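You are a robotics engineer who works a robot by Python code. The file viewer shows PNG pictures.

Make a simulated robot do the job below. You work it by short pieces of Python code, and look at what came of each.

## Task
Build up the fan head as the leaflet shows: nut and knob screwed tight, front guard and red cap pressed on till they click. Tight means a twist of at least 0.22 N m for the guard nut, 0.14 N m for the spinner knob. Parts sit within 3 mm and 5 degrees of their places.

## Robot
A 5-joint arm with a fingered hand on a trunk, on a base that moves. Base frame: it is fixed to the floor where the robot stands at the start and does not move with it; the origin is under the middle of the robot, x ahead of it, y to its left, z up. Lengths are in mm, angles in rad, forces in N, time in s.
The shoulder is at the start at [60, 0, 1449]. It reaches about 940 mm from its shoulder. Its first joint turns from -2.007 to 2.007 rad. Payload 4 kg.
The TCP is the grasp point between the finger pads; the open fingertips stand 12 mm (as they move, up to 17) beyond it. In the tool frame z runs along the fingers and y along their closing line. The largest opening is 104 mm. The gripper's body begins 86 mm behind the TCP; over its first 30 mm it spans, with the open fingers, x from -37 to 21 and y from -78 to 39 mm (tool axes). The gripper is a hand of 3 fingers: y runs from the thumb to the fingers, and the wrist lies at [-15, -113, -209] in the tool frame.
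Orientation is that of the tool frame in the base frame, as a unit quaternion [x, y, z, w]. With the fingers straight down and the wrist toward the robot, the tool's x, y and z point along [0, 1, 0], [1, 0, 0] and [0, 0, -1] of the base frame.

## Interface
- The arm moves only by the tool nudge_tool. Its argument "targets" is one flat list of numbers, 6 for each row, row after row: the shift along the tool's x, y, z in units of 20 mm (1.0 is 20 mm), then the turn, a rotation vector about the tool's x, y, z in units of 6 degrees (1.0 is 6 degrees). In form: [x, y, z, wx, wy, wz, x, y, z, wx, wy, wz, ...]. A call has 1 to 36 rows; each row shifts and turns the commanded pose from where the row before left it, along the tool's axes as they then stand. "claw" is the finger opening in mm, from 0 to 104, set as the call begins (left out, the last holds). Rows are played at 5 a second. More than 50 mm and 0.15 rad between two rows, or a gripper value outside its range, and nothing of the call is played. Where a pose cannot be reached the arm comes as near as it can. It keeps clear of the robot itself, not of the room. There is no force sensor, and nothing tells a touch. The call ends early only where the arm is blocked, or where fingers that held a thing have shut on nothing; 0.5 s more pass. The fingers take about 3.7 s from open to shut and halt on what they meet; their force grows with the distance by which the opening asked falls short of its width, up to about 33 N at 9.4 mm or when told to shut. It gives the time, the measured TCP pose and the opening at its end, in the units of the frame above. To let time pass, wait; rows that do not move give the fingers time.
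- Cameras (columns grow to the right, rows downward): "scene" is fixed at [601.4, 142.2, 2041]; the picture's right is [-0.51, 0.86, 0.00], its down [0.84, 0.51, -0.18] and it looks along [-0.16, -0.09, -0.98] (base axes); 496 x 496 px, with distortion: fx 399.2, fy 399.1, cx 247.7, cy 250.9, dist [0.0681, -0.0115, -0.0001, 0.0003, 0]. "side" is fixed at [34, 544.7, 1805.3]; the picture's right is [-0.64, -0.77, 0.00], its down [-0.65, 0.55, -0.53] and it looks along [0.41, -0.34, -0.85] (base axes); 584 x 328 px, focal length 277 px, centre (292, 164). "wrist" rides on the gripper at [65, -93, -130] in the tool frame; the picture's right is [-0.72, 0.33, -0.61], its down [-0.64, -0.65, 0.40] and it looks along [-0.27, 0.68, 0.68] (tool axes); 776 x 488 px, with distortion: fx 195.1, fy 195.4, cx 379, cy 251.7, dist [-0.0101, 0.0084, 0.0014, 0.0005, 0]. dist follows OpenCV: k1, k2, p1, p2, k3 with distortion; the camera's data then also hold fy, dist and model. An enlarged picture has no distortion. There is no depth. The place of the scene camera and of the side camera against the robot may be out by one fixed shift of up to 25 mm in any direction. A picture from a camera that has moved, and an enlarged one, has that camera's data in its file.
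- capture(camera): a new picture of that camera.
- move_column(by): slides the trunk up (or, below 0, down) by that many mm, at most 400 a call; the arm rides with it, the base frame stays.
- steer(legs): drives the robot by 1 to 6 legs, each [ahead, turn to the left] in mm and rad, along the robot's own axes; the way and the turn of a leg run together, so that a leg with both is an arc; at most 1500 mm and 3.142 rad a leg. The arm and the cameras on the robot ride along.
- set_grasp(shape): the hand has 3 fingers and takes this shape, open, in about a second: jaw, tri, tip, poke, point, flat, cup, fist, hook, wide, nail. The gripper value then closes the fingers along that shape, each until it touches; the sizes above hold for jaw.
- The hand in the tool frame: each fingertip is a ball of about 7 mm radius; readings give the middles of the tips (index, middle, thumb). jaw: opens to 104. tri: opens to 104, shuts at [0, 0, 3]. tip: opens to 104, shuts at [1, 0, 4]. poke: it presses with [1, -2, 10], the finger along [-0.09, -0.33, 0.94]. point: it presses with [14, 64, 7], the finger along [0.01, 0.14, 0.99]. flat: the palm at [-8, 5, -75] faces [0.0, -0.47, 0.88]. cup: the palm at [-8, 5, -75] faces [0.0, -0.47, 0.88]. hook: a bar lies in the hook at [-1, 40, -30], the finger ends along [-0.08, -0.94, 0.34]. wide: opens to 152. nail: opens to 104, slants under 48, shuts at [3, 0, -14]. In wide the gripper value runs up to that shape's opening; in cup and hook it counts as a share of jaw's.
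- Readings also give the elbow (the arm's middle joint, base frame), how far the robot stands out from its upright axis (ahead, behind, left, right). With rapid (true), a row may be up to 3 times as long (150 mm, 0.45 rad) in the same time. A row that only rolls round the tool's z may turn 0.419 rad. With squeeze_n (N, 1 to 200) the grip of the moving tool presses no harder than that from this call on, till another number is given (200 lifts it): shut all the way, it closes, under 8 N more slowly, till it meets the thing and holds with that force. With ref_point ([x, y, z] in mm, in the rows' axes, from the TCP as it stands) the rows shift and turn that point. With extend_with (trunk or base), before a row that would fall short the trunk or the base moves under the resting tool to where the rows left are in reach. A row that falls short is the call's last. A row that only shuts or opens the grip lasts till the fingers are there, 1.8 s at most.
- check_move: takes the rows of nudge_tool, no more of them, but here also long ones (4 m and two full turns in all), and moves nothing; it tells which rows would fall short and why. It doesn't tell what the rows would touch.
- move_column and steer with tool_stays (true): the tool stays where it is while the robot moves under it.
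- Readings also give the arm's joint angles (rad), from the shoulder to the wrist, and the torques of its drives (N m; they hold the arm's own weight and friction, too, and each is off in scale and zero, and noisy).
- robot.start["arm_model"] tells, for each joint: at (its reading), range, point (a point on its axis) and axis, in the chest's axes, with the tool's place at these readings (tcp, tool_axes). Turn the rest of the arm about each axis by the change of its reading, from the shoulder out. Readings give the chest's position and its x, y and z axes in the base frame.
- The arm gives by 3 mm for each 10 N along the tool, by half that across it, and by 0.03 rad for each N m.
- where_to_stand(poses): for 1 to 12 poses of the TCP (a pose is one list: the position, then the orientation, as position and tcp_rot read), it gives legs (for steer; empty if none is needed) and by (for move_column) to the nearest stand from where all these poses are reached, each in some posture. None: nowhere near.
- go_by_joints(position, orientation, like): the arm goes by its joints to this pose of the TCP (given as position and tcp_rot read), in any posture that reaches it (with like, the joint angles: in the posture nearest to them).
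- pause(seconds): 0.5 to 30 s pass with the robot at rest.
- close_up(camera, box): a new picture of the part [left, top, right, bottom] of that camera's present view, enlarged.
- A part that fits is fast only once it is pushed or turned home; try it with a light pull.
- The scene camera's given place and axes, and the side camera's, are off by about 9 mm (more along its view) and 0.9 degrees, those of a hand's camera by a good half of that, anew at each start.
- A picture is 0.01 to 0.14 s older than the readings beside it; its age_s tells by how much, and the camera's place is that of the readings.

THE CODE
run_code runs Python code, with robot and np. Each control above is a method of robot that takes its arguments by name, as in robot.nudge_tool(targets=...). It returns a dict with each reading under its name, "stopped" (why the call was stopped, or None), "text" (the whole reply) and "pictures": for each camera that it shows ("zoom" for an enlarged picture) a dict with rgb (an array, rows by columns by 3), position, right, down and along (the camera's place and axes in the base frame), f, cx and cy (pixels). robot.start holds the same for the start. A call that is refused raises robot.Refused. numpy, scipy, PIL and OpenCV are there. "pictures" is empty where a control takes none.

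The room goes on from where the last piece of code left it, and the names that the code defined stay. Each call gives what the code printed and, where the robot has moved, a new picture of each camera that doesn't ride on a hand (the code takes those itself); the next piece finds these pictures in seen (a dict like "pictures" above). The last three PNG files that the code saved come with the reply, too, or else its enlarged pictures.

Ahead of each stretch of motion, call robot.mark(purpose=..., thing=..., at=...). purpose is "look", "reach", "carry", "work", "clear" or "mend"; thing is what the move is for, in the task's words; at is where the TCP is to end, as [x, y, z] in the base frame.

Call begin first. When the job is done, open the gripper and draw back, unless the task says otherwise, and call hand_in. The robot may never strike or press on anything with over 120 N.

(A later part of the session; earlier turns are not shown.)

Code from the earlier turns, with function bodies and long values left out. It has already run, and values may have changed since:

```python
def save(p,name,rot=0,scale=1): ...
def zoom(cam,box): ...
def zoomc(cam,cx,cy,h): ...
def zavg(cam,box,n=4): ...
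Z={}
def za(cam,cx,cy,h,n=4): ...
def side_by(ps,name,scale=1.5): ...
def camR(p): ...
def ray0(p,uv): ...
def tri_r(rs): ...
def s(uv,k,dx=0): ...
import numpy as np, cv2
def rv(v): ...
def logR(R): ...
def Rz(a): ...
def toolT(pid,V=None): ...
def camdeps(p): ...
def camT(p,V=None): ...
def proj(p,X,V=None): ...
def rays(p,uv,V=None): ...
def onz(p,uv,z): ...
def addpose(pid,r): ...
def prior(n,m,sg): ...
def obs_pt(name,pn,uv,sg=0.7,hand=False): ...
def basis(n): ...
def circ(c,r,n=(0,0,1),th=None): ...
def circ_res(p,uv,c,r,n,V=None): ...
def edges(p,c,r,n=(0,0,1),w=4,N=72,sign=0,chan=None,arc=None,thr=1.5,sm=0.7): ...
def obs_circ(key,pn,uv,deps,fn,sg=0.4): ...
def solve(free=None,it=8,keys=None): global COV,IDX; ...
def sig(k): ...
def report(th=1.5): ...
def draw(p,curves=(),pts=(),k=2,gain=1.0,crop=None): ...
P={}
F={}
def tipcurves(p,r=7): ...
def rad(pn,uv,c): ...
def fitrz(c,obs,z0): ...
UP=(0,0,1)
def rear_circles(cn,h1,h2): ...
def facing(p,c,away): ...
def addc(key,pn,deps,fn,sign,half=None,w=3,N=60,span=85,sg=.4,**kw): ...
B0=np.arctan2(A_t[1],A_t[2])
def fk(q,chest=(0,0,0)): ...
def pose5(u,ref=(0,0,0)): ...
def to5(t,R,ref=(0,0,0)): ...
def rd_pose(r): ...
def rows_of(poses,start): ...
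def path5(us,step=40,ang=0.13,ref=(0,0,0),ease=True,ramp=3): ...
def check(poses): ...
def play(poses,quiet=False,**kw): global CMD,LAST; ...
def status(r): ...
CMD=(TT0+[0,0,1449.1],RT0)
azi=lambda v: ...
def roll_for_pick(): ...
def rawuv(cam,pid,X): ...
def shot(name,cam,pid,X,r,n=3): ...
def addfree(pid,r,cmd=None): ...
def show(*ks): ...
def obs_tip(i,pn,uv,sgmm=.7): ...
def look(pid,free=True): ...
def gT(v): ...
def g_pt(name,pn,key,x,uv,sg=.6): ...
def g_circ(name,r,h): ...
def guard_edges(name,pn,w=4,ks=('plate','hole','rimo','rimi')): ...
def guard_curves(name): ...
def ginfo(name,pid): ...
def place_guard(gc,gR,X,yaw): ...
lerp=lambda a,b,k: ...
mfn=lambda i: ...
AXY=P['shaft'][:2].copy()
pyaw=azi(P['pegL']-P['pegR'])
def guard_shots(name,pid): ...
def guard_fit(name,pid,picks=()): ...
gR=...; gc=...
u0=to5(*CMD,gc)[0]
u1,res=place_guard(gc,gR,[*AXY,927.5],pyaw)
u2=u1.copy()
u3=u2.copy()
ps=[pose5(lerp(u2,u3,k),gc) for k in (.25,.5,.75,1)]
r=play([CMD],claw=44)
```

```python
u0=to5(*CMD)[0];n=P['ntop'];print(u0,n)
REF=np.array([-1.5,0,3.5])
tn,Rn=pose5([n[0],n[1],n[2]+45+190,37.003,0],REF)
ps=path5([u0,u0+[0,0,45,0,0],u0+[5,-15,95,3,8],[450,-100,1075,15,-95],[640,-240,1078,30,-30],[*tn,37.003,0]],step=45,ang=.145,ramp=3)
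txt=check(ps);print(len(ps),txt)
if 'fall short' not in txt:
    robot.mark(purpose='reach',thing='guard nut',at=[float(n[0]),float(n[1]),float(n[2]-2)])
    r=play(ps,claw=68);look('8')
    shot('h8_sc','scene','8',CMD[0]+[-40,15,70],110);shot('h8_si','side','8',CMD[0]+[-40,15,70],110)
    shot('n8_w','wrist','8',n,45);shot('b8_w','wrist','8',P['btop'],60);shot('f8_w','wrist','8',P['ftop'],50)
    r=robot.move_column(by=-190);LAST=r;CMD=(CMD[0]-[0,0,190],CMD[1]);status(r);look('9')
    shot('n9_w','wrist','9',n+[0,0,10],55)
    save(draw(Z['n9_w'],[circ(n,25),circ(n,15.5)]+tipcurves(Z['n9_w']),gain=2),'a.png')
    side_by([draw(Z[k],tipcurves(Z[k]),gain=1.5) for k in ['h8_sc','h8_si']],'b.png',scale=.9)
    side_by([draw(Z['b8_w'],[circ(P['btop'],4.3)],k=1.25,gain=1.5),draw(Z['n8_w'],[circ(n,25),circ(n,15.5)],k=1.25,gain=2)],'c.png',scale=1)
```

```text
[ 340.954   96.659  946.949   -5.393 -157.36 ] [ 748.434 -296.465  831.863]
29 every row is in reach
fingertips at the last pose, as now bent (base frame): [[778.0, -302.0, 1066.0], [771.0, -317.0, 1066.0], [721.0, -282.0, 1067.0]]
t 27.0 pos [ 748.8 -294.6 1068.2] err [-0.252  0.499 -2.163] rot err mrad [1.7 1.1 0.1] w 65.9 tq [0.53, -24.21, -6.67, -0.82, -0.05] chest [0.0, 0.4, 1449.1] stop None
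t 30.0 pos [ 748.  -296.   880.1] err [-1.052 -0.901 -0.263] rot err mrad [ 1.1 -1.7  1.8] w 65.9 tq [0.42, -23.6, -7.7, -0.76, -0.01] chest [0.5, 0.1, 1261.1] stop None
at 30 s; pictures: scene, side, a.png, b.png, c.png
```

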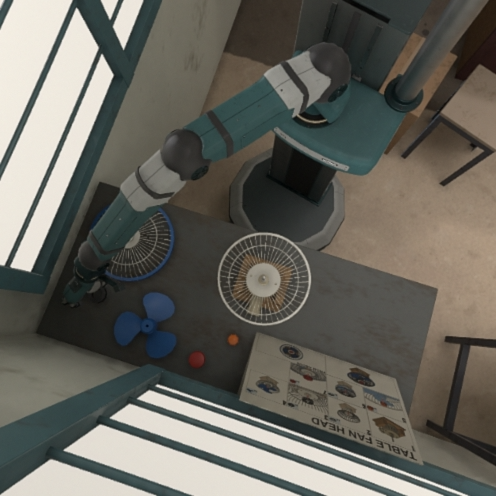

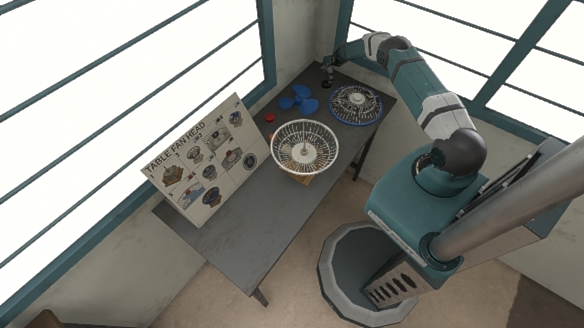

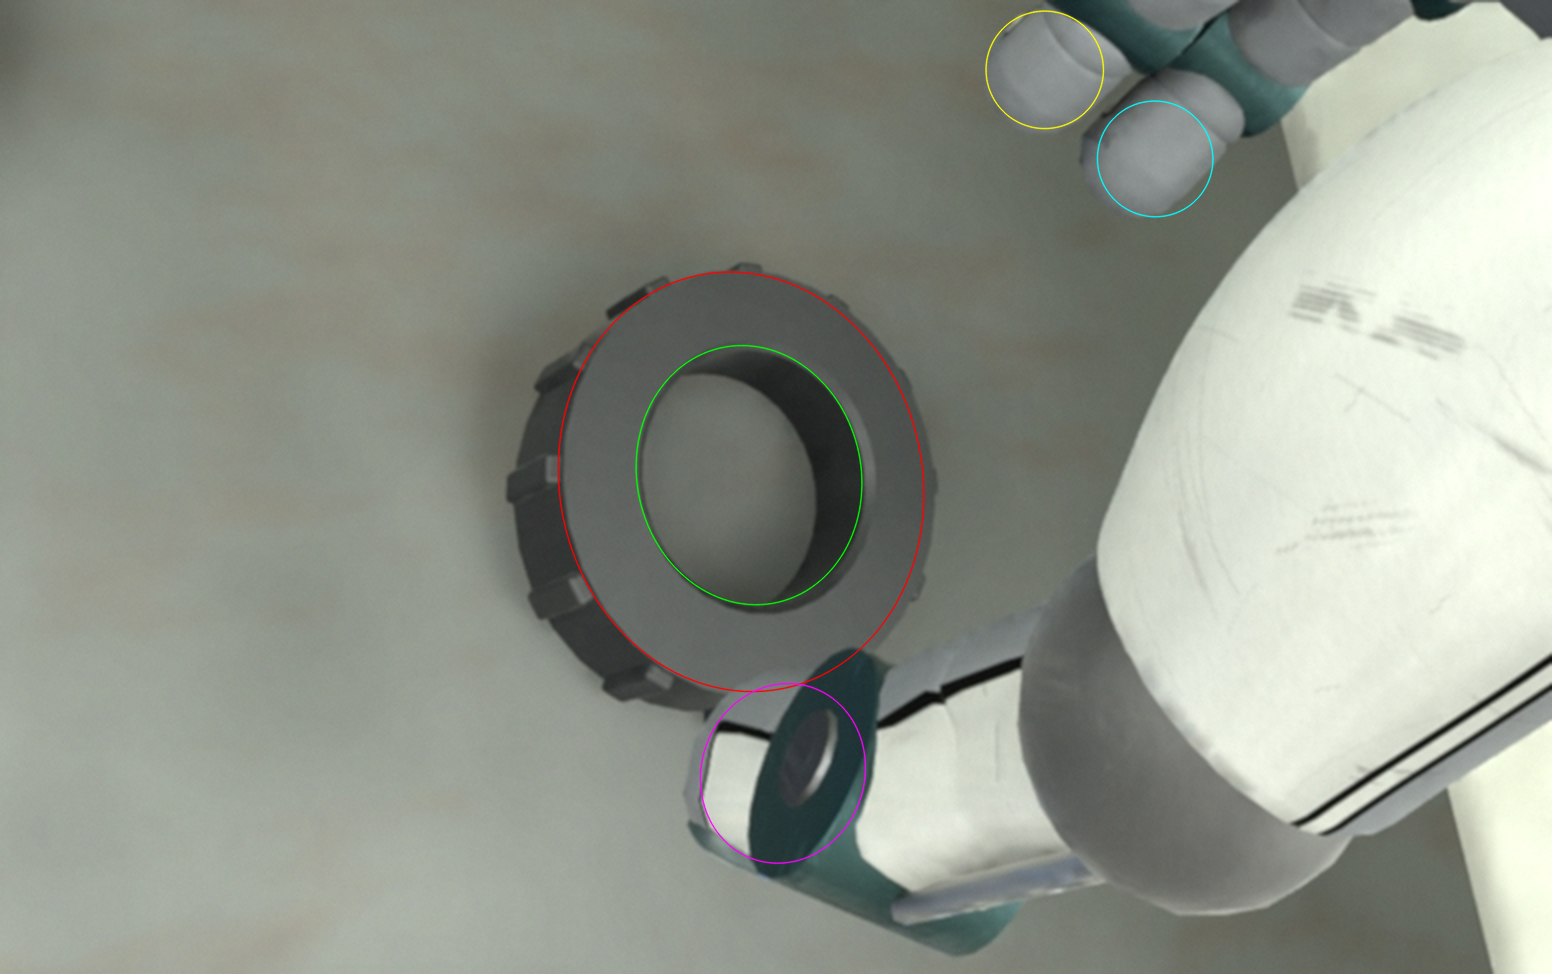

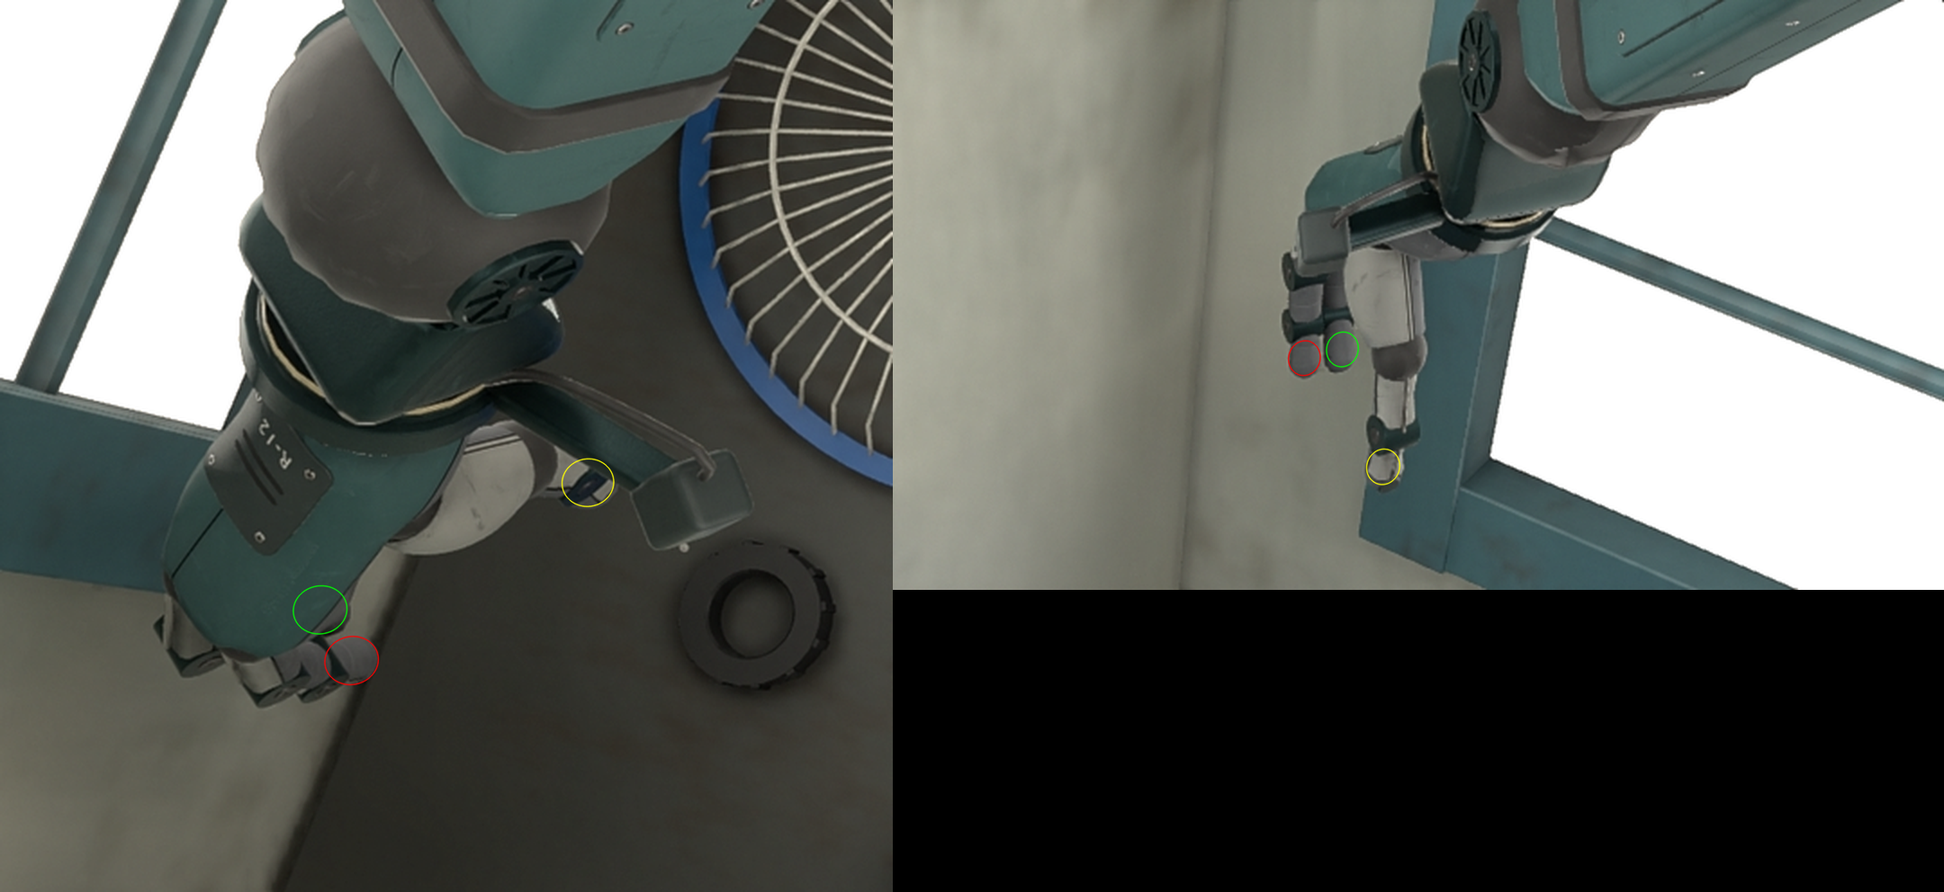

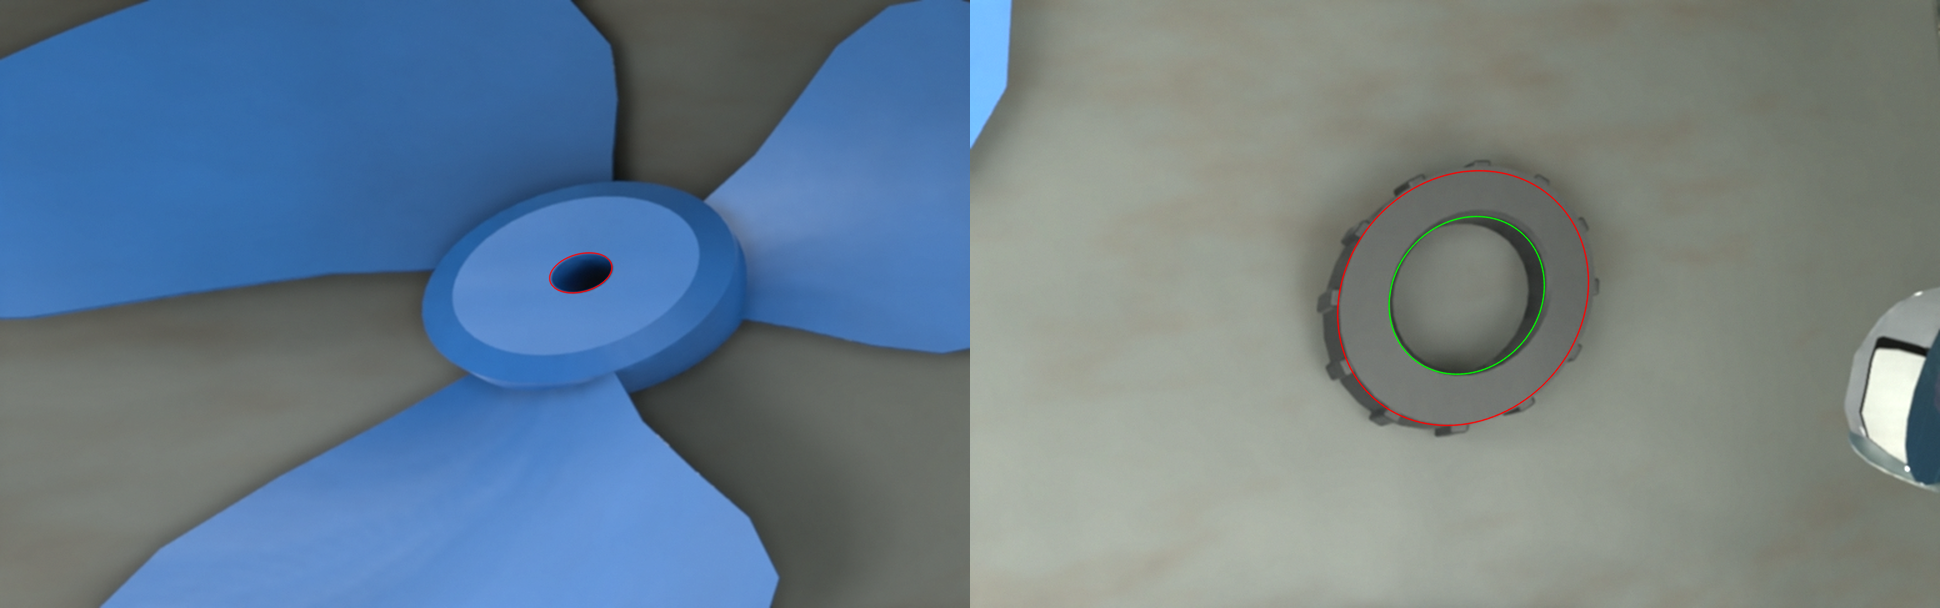

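```python
obs_pt('led','h8_sc',s((684,547.5),1.8),.6,True);obs_pt('hs1','h8_sc',s((259.5,537),1.8),.8,True);obs_pt('hs2','h8_sc',s((309.5,475.5),1.8),.8,True)
obs_pt('btop','b8_w',s((581,272.5),1.25),.8)
for pid in '89': prior('pose:'+pid,P['pose:'+pid]*.5,[.6,.6,.6,2,2,2])
P['nd']=np.array([25.6,15.3,14.]);prior('nd',P['nd'],[2,2,3])
nf=lambda name,ri,low:(lambda V:(V[name][:3]-[0,0,V['nd'][2]*low],V['nd'][ri],UP))
obs_circ('nt','n9_w',s([(563,450),(580,375),(625,315),(700,273),(790,279),(870,340),(922,430),(932,540),(895,630),(585,570),(630,640),(700,688)],2),['ntop','nd'],nf('ntop',0,0),1)
obs_circ('nb','n9_w',s([(522,425),(517,545),(575,660),(680,708)],2),['ntop','nd'],nf('ntop',0,1),1)
for pn in ['n9_w','n8_w','w0c','nut_si','nut_sc']:
    addc('nto',pn,['ntop','nd'],nf('ntop',0,0),-1,half='near',span=60,thr=.7,sg=.6)
    addc('nbi',pn,['ntop','nd'],nf('ntop',1,1),-1,half='far',span=45,thr=.7,sg=.6)
    addc('nti',pn,['ntop','nd'],nf('ntop',1,.07),-1,half='near',span=45,thr=.7,sg=.6)
print(solve());report();show('ntop','nd','rc','btop','shaft','mz','wrist','g7','pose:9')
n=P['ntop']
save(draw(Z['n9_w'],[circ(*nf('ntop',0,0)(P)),circ(*nf('ntop',0,1)(P)),circ(*nf('ntop',1,1)(P))],gain=2),'a.png');print(LAST['fingertips'])
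```

```text
410.28371483076637
  pt:ntop:nut_sc [-2.1 -0.3]
  circ:mtop:w0a 1.09
  circ:g6hole:g6_sc 1.31
  circ:nt:n9_w 1.58
  circ:nto:n9_w 1.68
  circ:nbi:n9_w 1.51
  circ:nto:n8_w 1.29
ntop [ 748.55 -297.22  830.7 ] [0.5  0.45 1.07]
nd [25.68 15.24 13.54] [0.07 0.06 0.13]
rc [377.09 428.94 820.74] [0.43 0.37 0.94]
btop [ 747.87 -112.39  850.61] [0.51 0.35 1.05]
shaft [464.8  109.91 977.42] [0.34 0.21 0.91]
mz [906.64  47.43 921.98  13.35 929.99   6.7 ] [1.15 0.28 1.05 0.12 1.04 0.11]
wrist [ 0.48  3.28 -3.86  1.39 -0.35  1.47] [0.31 0.37 0.82 0.95 1.16 1.2 ]
g7 [ 464.58  110.15  910.12    0.29   -0.18 1799.76] [ 0.32  0.19  0.91  1.91  2.11 10.  ]
pose:9 [-0.2   0.95  0.76 -2.23 -1.74 -0.44] [0.39 0.41 0.49 1.91 1.92 2.  ]
[[6.1, 41.0, 4.0], [-11.6, 40.8, 2.8], [0.3, -42.4, 3.3]]
at 30 s; pictures: a.png
```

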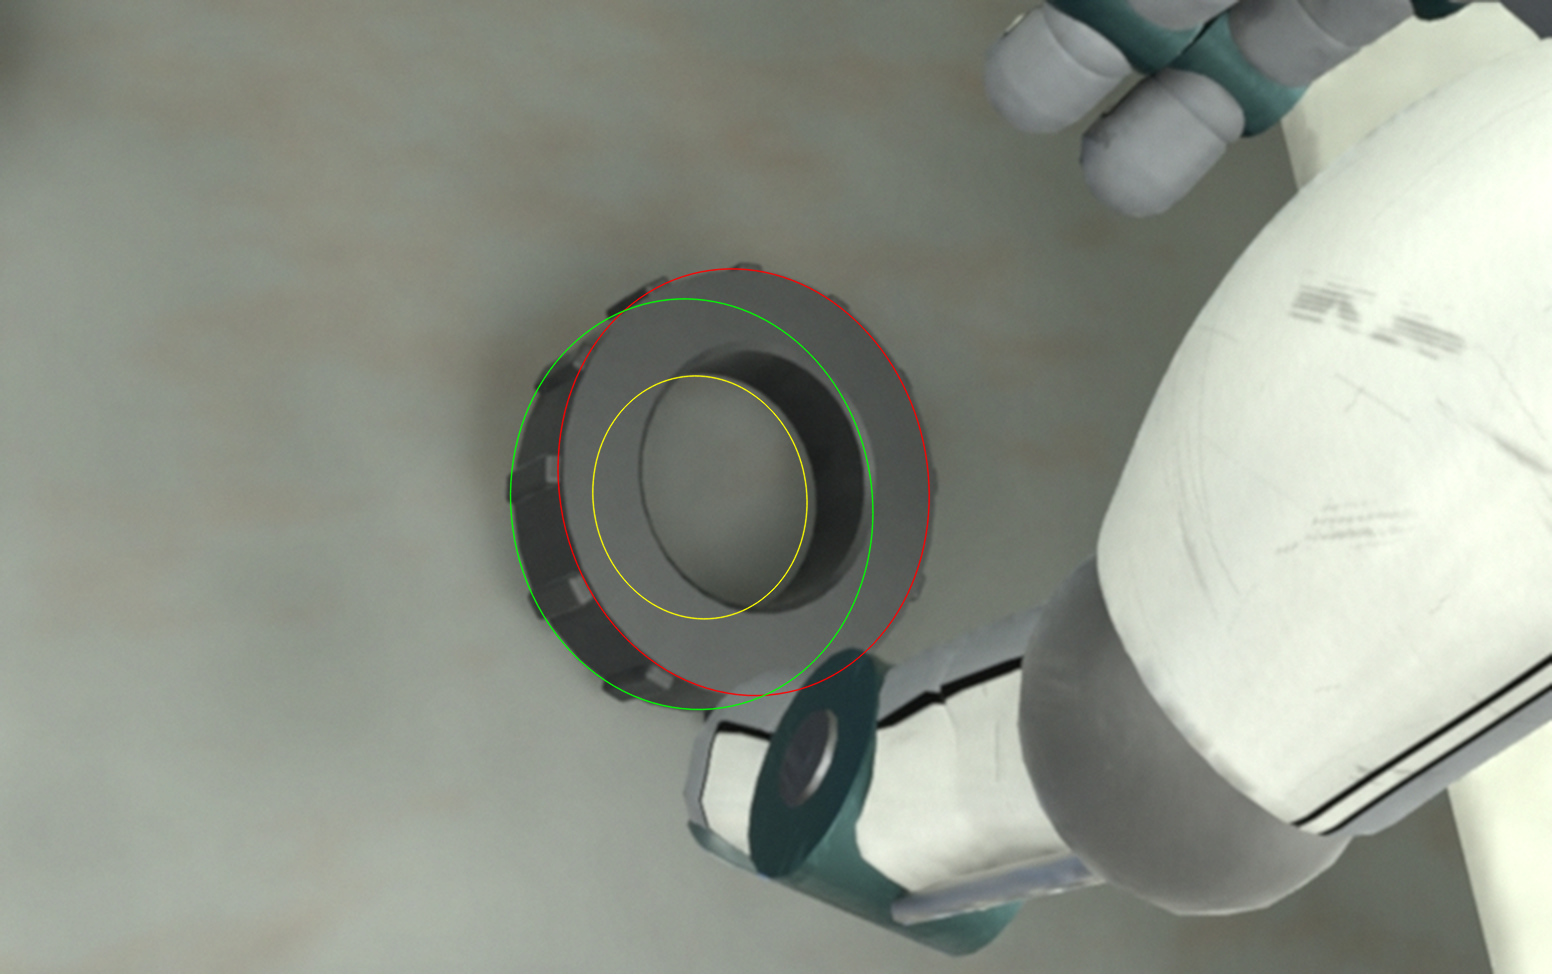

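```python
for k in list(F):
    if k.startswith(('circ:nto','circ:nbi','circ:nti','circ:g6hole','circ:g7hole')): F.pop(k)
print(solve());report();show('ntop','nd','rc','shaft');n=P['ntop']
REF=np.array([-2,-.5,3.5]);BV=np.degrees(B0)
ps=path5([to5(*CMD,REF)[0],[n[0],n[1],850,BV,0],[n[0],n[1],827.3,BV,0]],step=18,ref=REF)
txt=check(ps);print(txt)
if 'fall short' not in txt:
    play(ps)
    r=play([CMD],claw=0,squeeze_n=20);print(r['fingertips']);look('10',False)
    shot('n10_w','wrist','10',n,45);shot('n10_si','side','10',n,45)
    cur=[circ(*nf('ntop',0,0)(P)),circ(*nf('ntop',0,1)(P))]
    save(draw(Z['n10_w'],cur+tipcurves(Z['n10_w']),gain=2),'a.png');save(draw(Z['n10_si'],cur,gain=2),'b.png')
```

```text
212.6648092310213
  circ:mtop:w0a 1.09
ntop [ 748.19 -296.72  832.06] [0.59 0.58 1.32]
nd [25.45 15.3  14.32] [0.18 2.   0.5 ]
rc [377.07 428.52 821.16] [0.43 0.38 0.95]
shaft [464.69 109.8  977.87] [0.34 0.21 0.91]
every row is in reach
fingertips at the last pose, as now bent (base frame): [[789.0, -307.0, 826.0], [782.0, -322.0, 827.0], [711.0, -278.0, 827.0]]
t 31.5 pos [ 748.7 -296.7  831.2] err [-0.769 -1.595  0.4  ] rot err mrad [ 1.1 -1.7 -0.1] w 65.8 tq [0.7, -23.23, -6.32, -0.63, -0.02] chest [0.3, 0.2, 1261.1] stop None
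t 33.4 pos [ 748.9 -296.3  831.4] err [-0.569 -1.195  0.6  ] rot err mrad [ 1.1 -1.7 -0.1] w 42.5 tq [1.17, -21.08, -6.07, -0.27, -0.13] chest [0.3, 0.2, 1261.0] stop None
[[6.5, 28.0, 4.4], [-10.6, 28.6, 4.0], [0.1, -29.5, 2.4]]
at 33 s; pictures: scene, side, a.png, b.png
```

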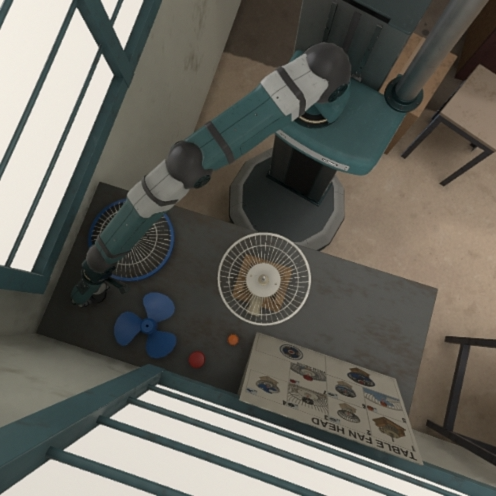

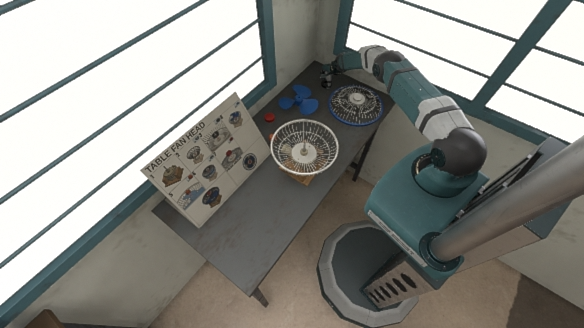

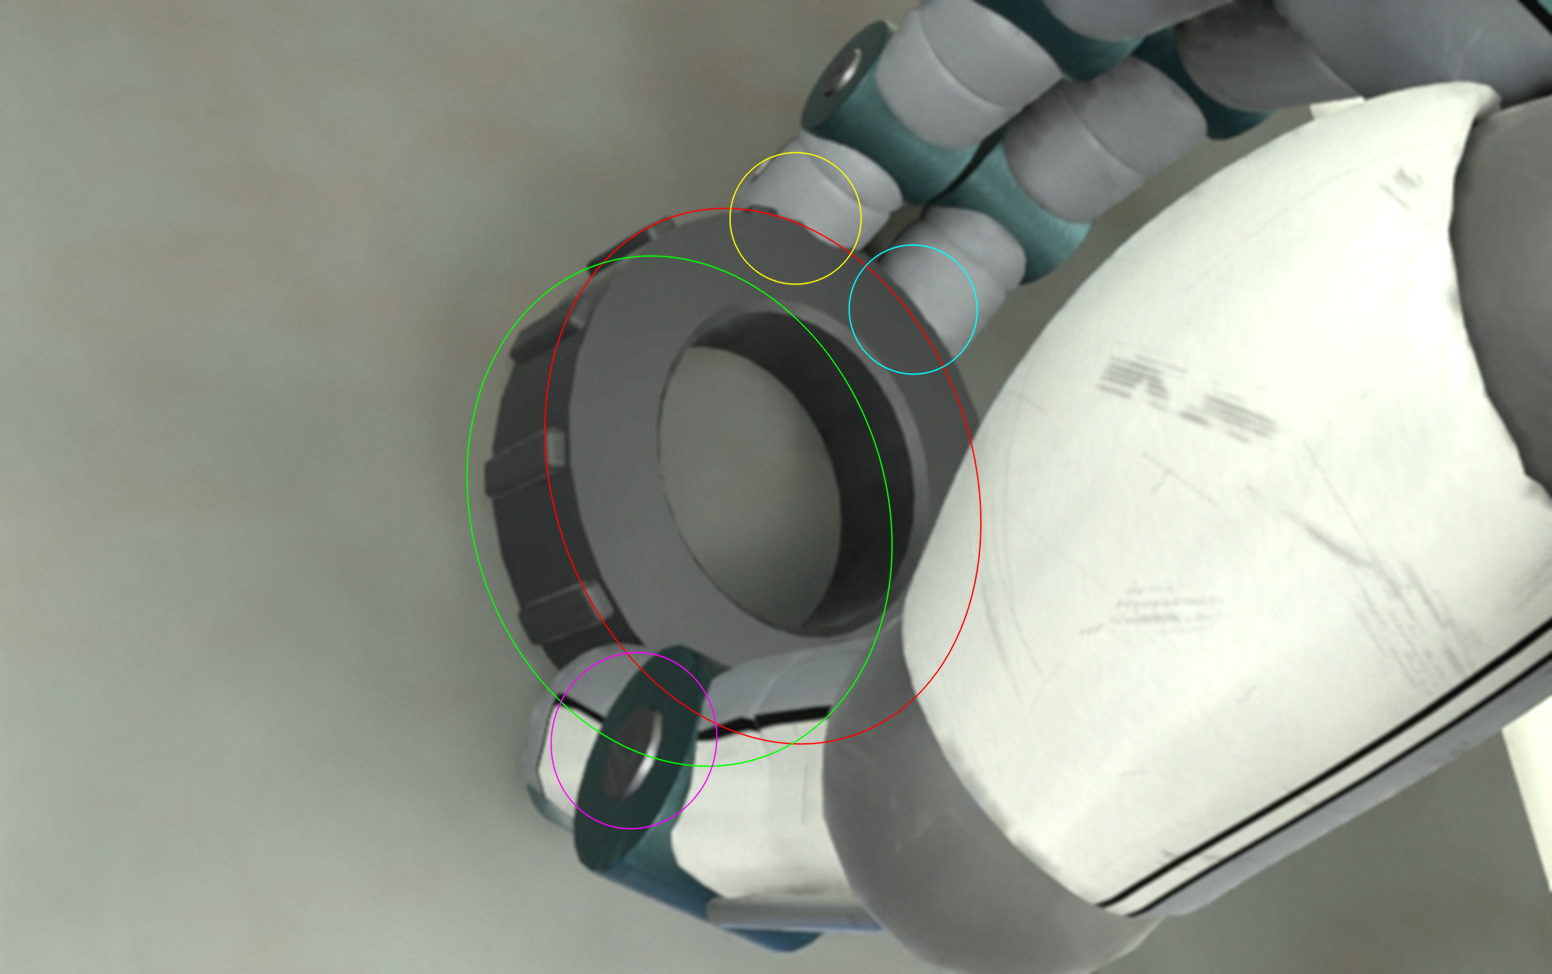

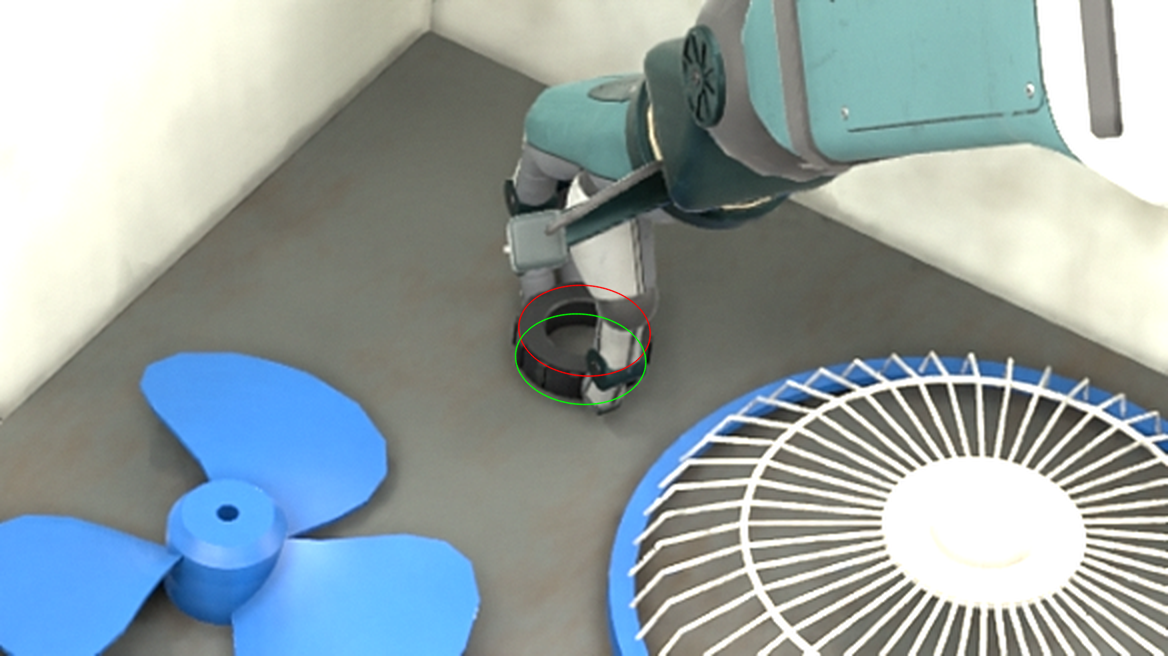

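```python
NR=25.45;NH=14.2
def part_obs(name,pn,key,r,h,uv,sg=1.): obs_circ(name+key,pn,uv,[name],g_circ(name,r,h),sg)
P['n10']=np.r_[n,0,0,0];prior('n10',P['n10'],[5,5,5,200,200,1])
part_obs('n10','n10_w','t',NR,0,s([(570,400),(577,335),(605,275),(650,235),(700,213),(830,240),(880,272),(940,343),(975,415),(575,480),(595,555),(635,632)],2))
part_obs('n10','n10_w','b',NR,-NH,s([(494,420),(503,372),(500,535),(512,582),(548,660),(560,297)],2))
part_obs('n10','n10_si','b',NR,-NH,s([(540,388),(560,397),(575,400),(524,372)],2))
part_obs('n10','n10_si','t',NR,0,s([(575,283),(555,287)],2))
print(solve(['n10']));show('n10');ginfo('n10','10')
def pcurves(name,specs): return [circ(*g_circ(name,r,h)(P)) for r,h in specs]
NS=[(NR,0),(NR,-NH),(15.3,-1.2),(16.5,0),(15.3,-NH+1.5)]
save(draw(Z['n10_w'],pcurves('n10',NS),gain=2),'a.png');save(draw(Z['n10_si'],pcurves('n10',NS),gain=2.5,k=6)[700:1400,1400:2200],'b.png')
```

```text
20.73450937763993
n10 [ 749.14 -298.99  831.63    3.26   34.84    0.  ] [ 0.39  0.44  0.77  7.89 12.58  1.  ]
centre [ 749.143 -298.99   831.634] normal [ 0.035 -0.003  0.999] tilt 2.004763866378644 yaw 0.00325678872401151 | in hand: c [-2.35   1.33  -0.237] tilt along h 36.02388962381584 along x 0.7484149554608498
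at 33 s; pictures: a.png, b.png
```

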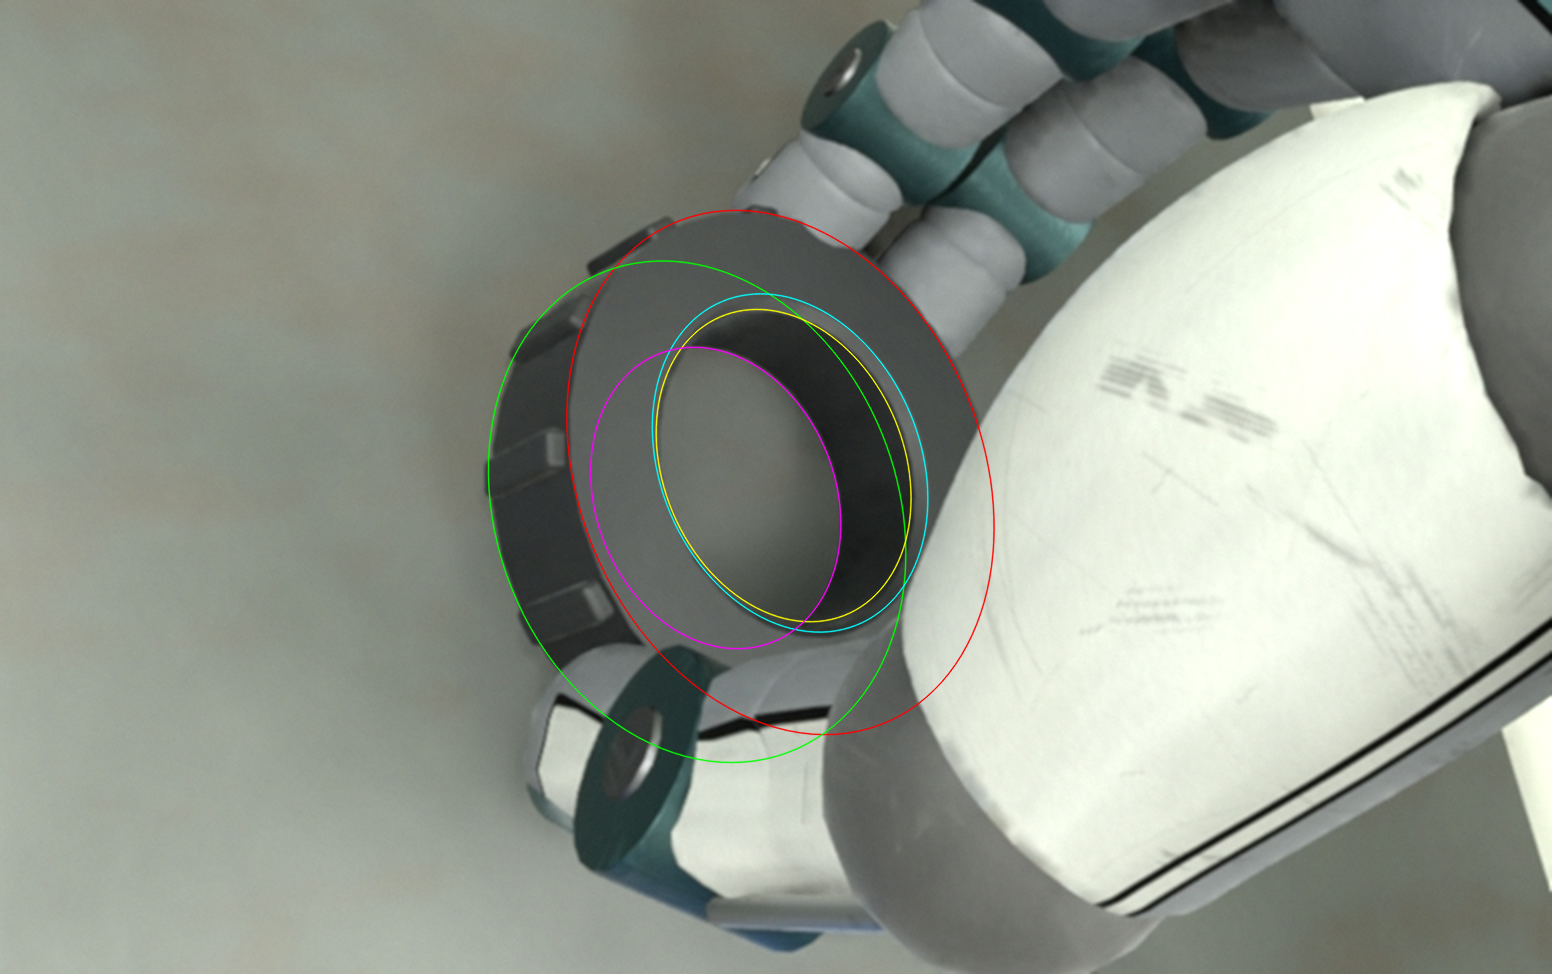

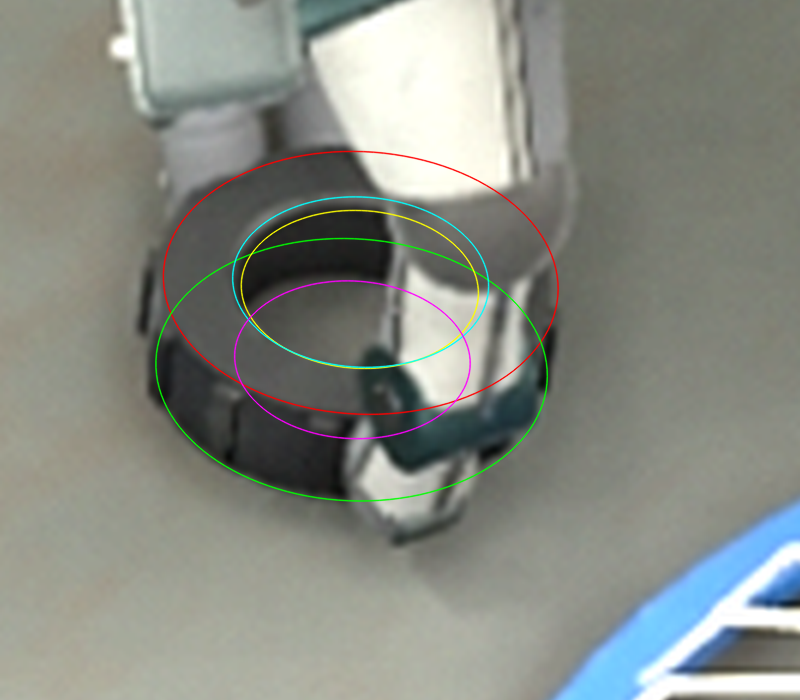

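```python
nc=np.array([-2.2,1.0,-.4]);AXY=P['shaft'][:2].copy()
u0=to5(*CMD,nc)[0]
U=lambda x,y,z,b=None,ro=0:np.array([x,y,z,BV if b is None else b,ro],float)
ps=path5([u0,u0+[-3,4,45,0,0],U(670,-180,970),U(520,40,1020),U(*AXY,1003),U(*AXY,975),U(*AXY,943)],step=36,ref=nc,ramp=4)
txt=check(ps);print(len(ps),txt);print(np.array([t+R@nc for t,R in ps[-9:]]))
if 'fall short' not in txt:
    robot.mark(purpose='carry',thing='guard nut',at=[float(x) for x in ps[-1][0]-[0,0,10]])
    r=play(ps);print(r['fingertips']);look('11')
    tt,Rt=toolT('11');P['n11']=np.r_[tt+Rt@nc,0,0,0]
    shot('n11_w','wrist','11',P['n11'][:3],50);shot('n11_si','side','11',P['n11'][:3],45);shot('n11_sc','scene','11',P['n11'][:3],45)
    save(draw(Z['n11_w'],pcurves('n11',NS)+[circ(*mfn(1)(P)),circ(P['shaft'],3)],gain=1.6),'a.png');save(draw(Z['n11_si'],pcurves('n11',NS),gain=1.6,k=3),'b.png');save(draw(Z['n11_sc'],gain=1.6),'c.png')
```

```text
21 every row is in reach
fingertips at the last pose, as now bent (base frame): [[488.0, 124.0, 938.0], [492.0, 107.0, 938.0], [433.0, 105.0, 939.0]]
[[ 565.613  -23.987 1014.52 ]
 [ 545.328    5.07  1018.253]
 [ 524.493   33.93  1019.943]
 [ 502.882   62.228 1018.741]
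 [ 480.842   89.87  1014.233]
 [ 464.686  109.796  996.506]
 [ 464.686  109.796  969.751]
 [ 464.686  109.796  951.917]
 [ 464.686  109.796  943.   ]]
t 38.0 pos [461.7 111.2 941.8] err [-1.503 -0.504 -0.8  ] rot err mrad [-1.2 -1.6  1.3] w 40.5 tq [0.37, -13.65, -2.7, -0.75, 0.01] chest [0.4, 0.3, 1261.0] stop None
[[5.5, 27.5, 3.6], [-10.6, 28.6, 4.0], [-1.2, -30.4, 2.7]]
at 38 s; pictures: scene, side, a.png, b.png, c.png
```

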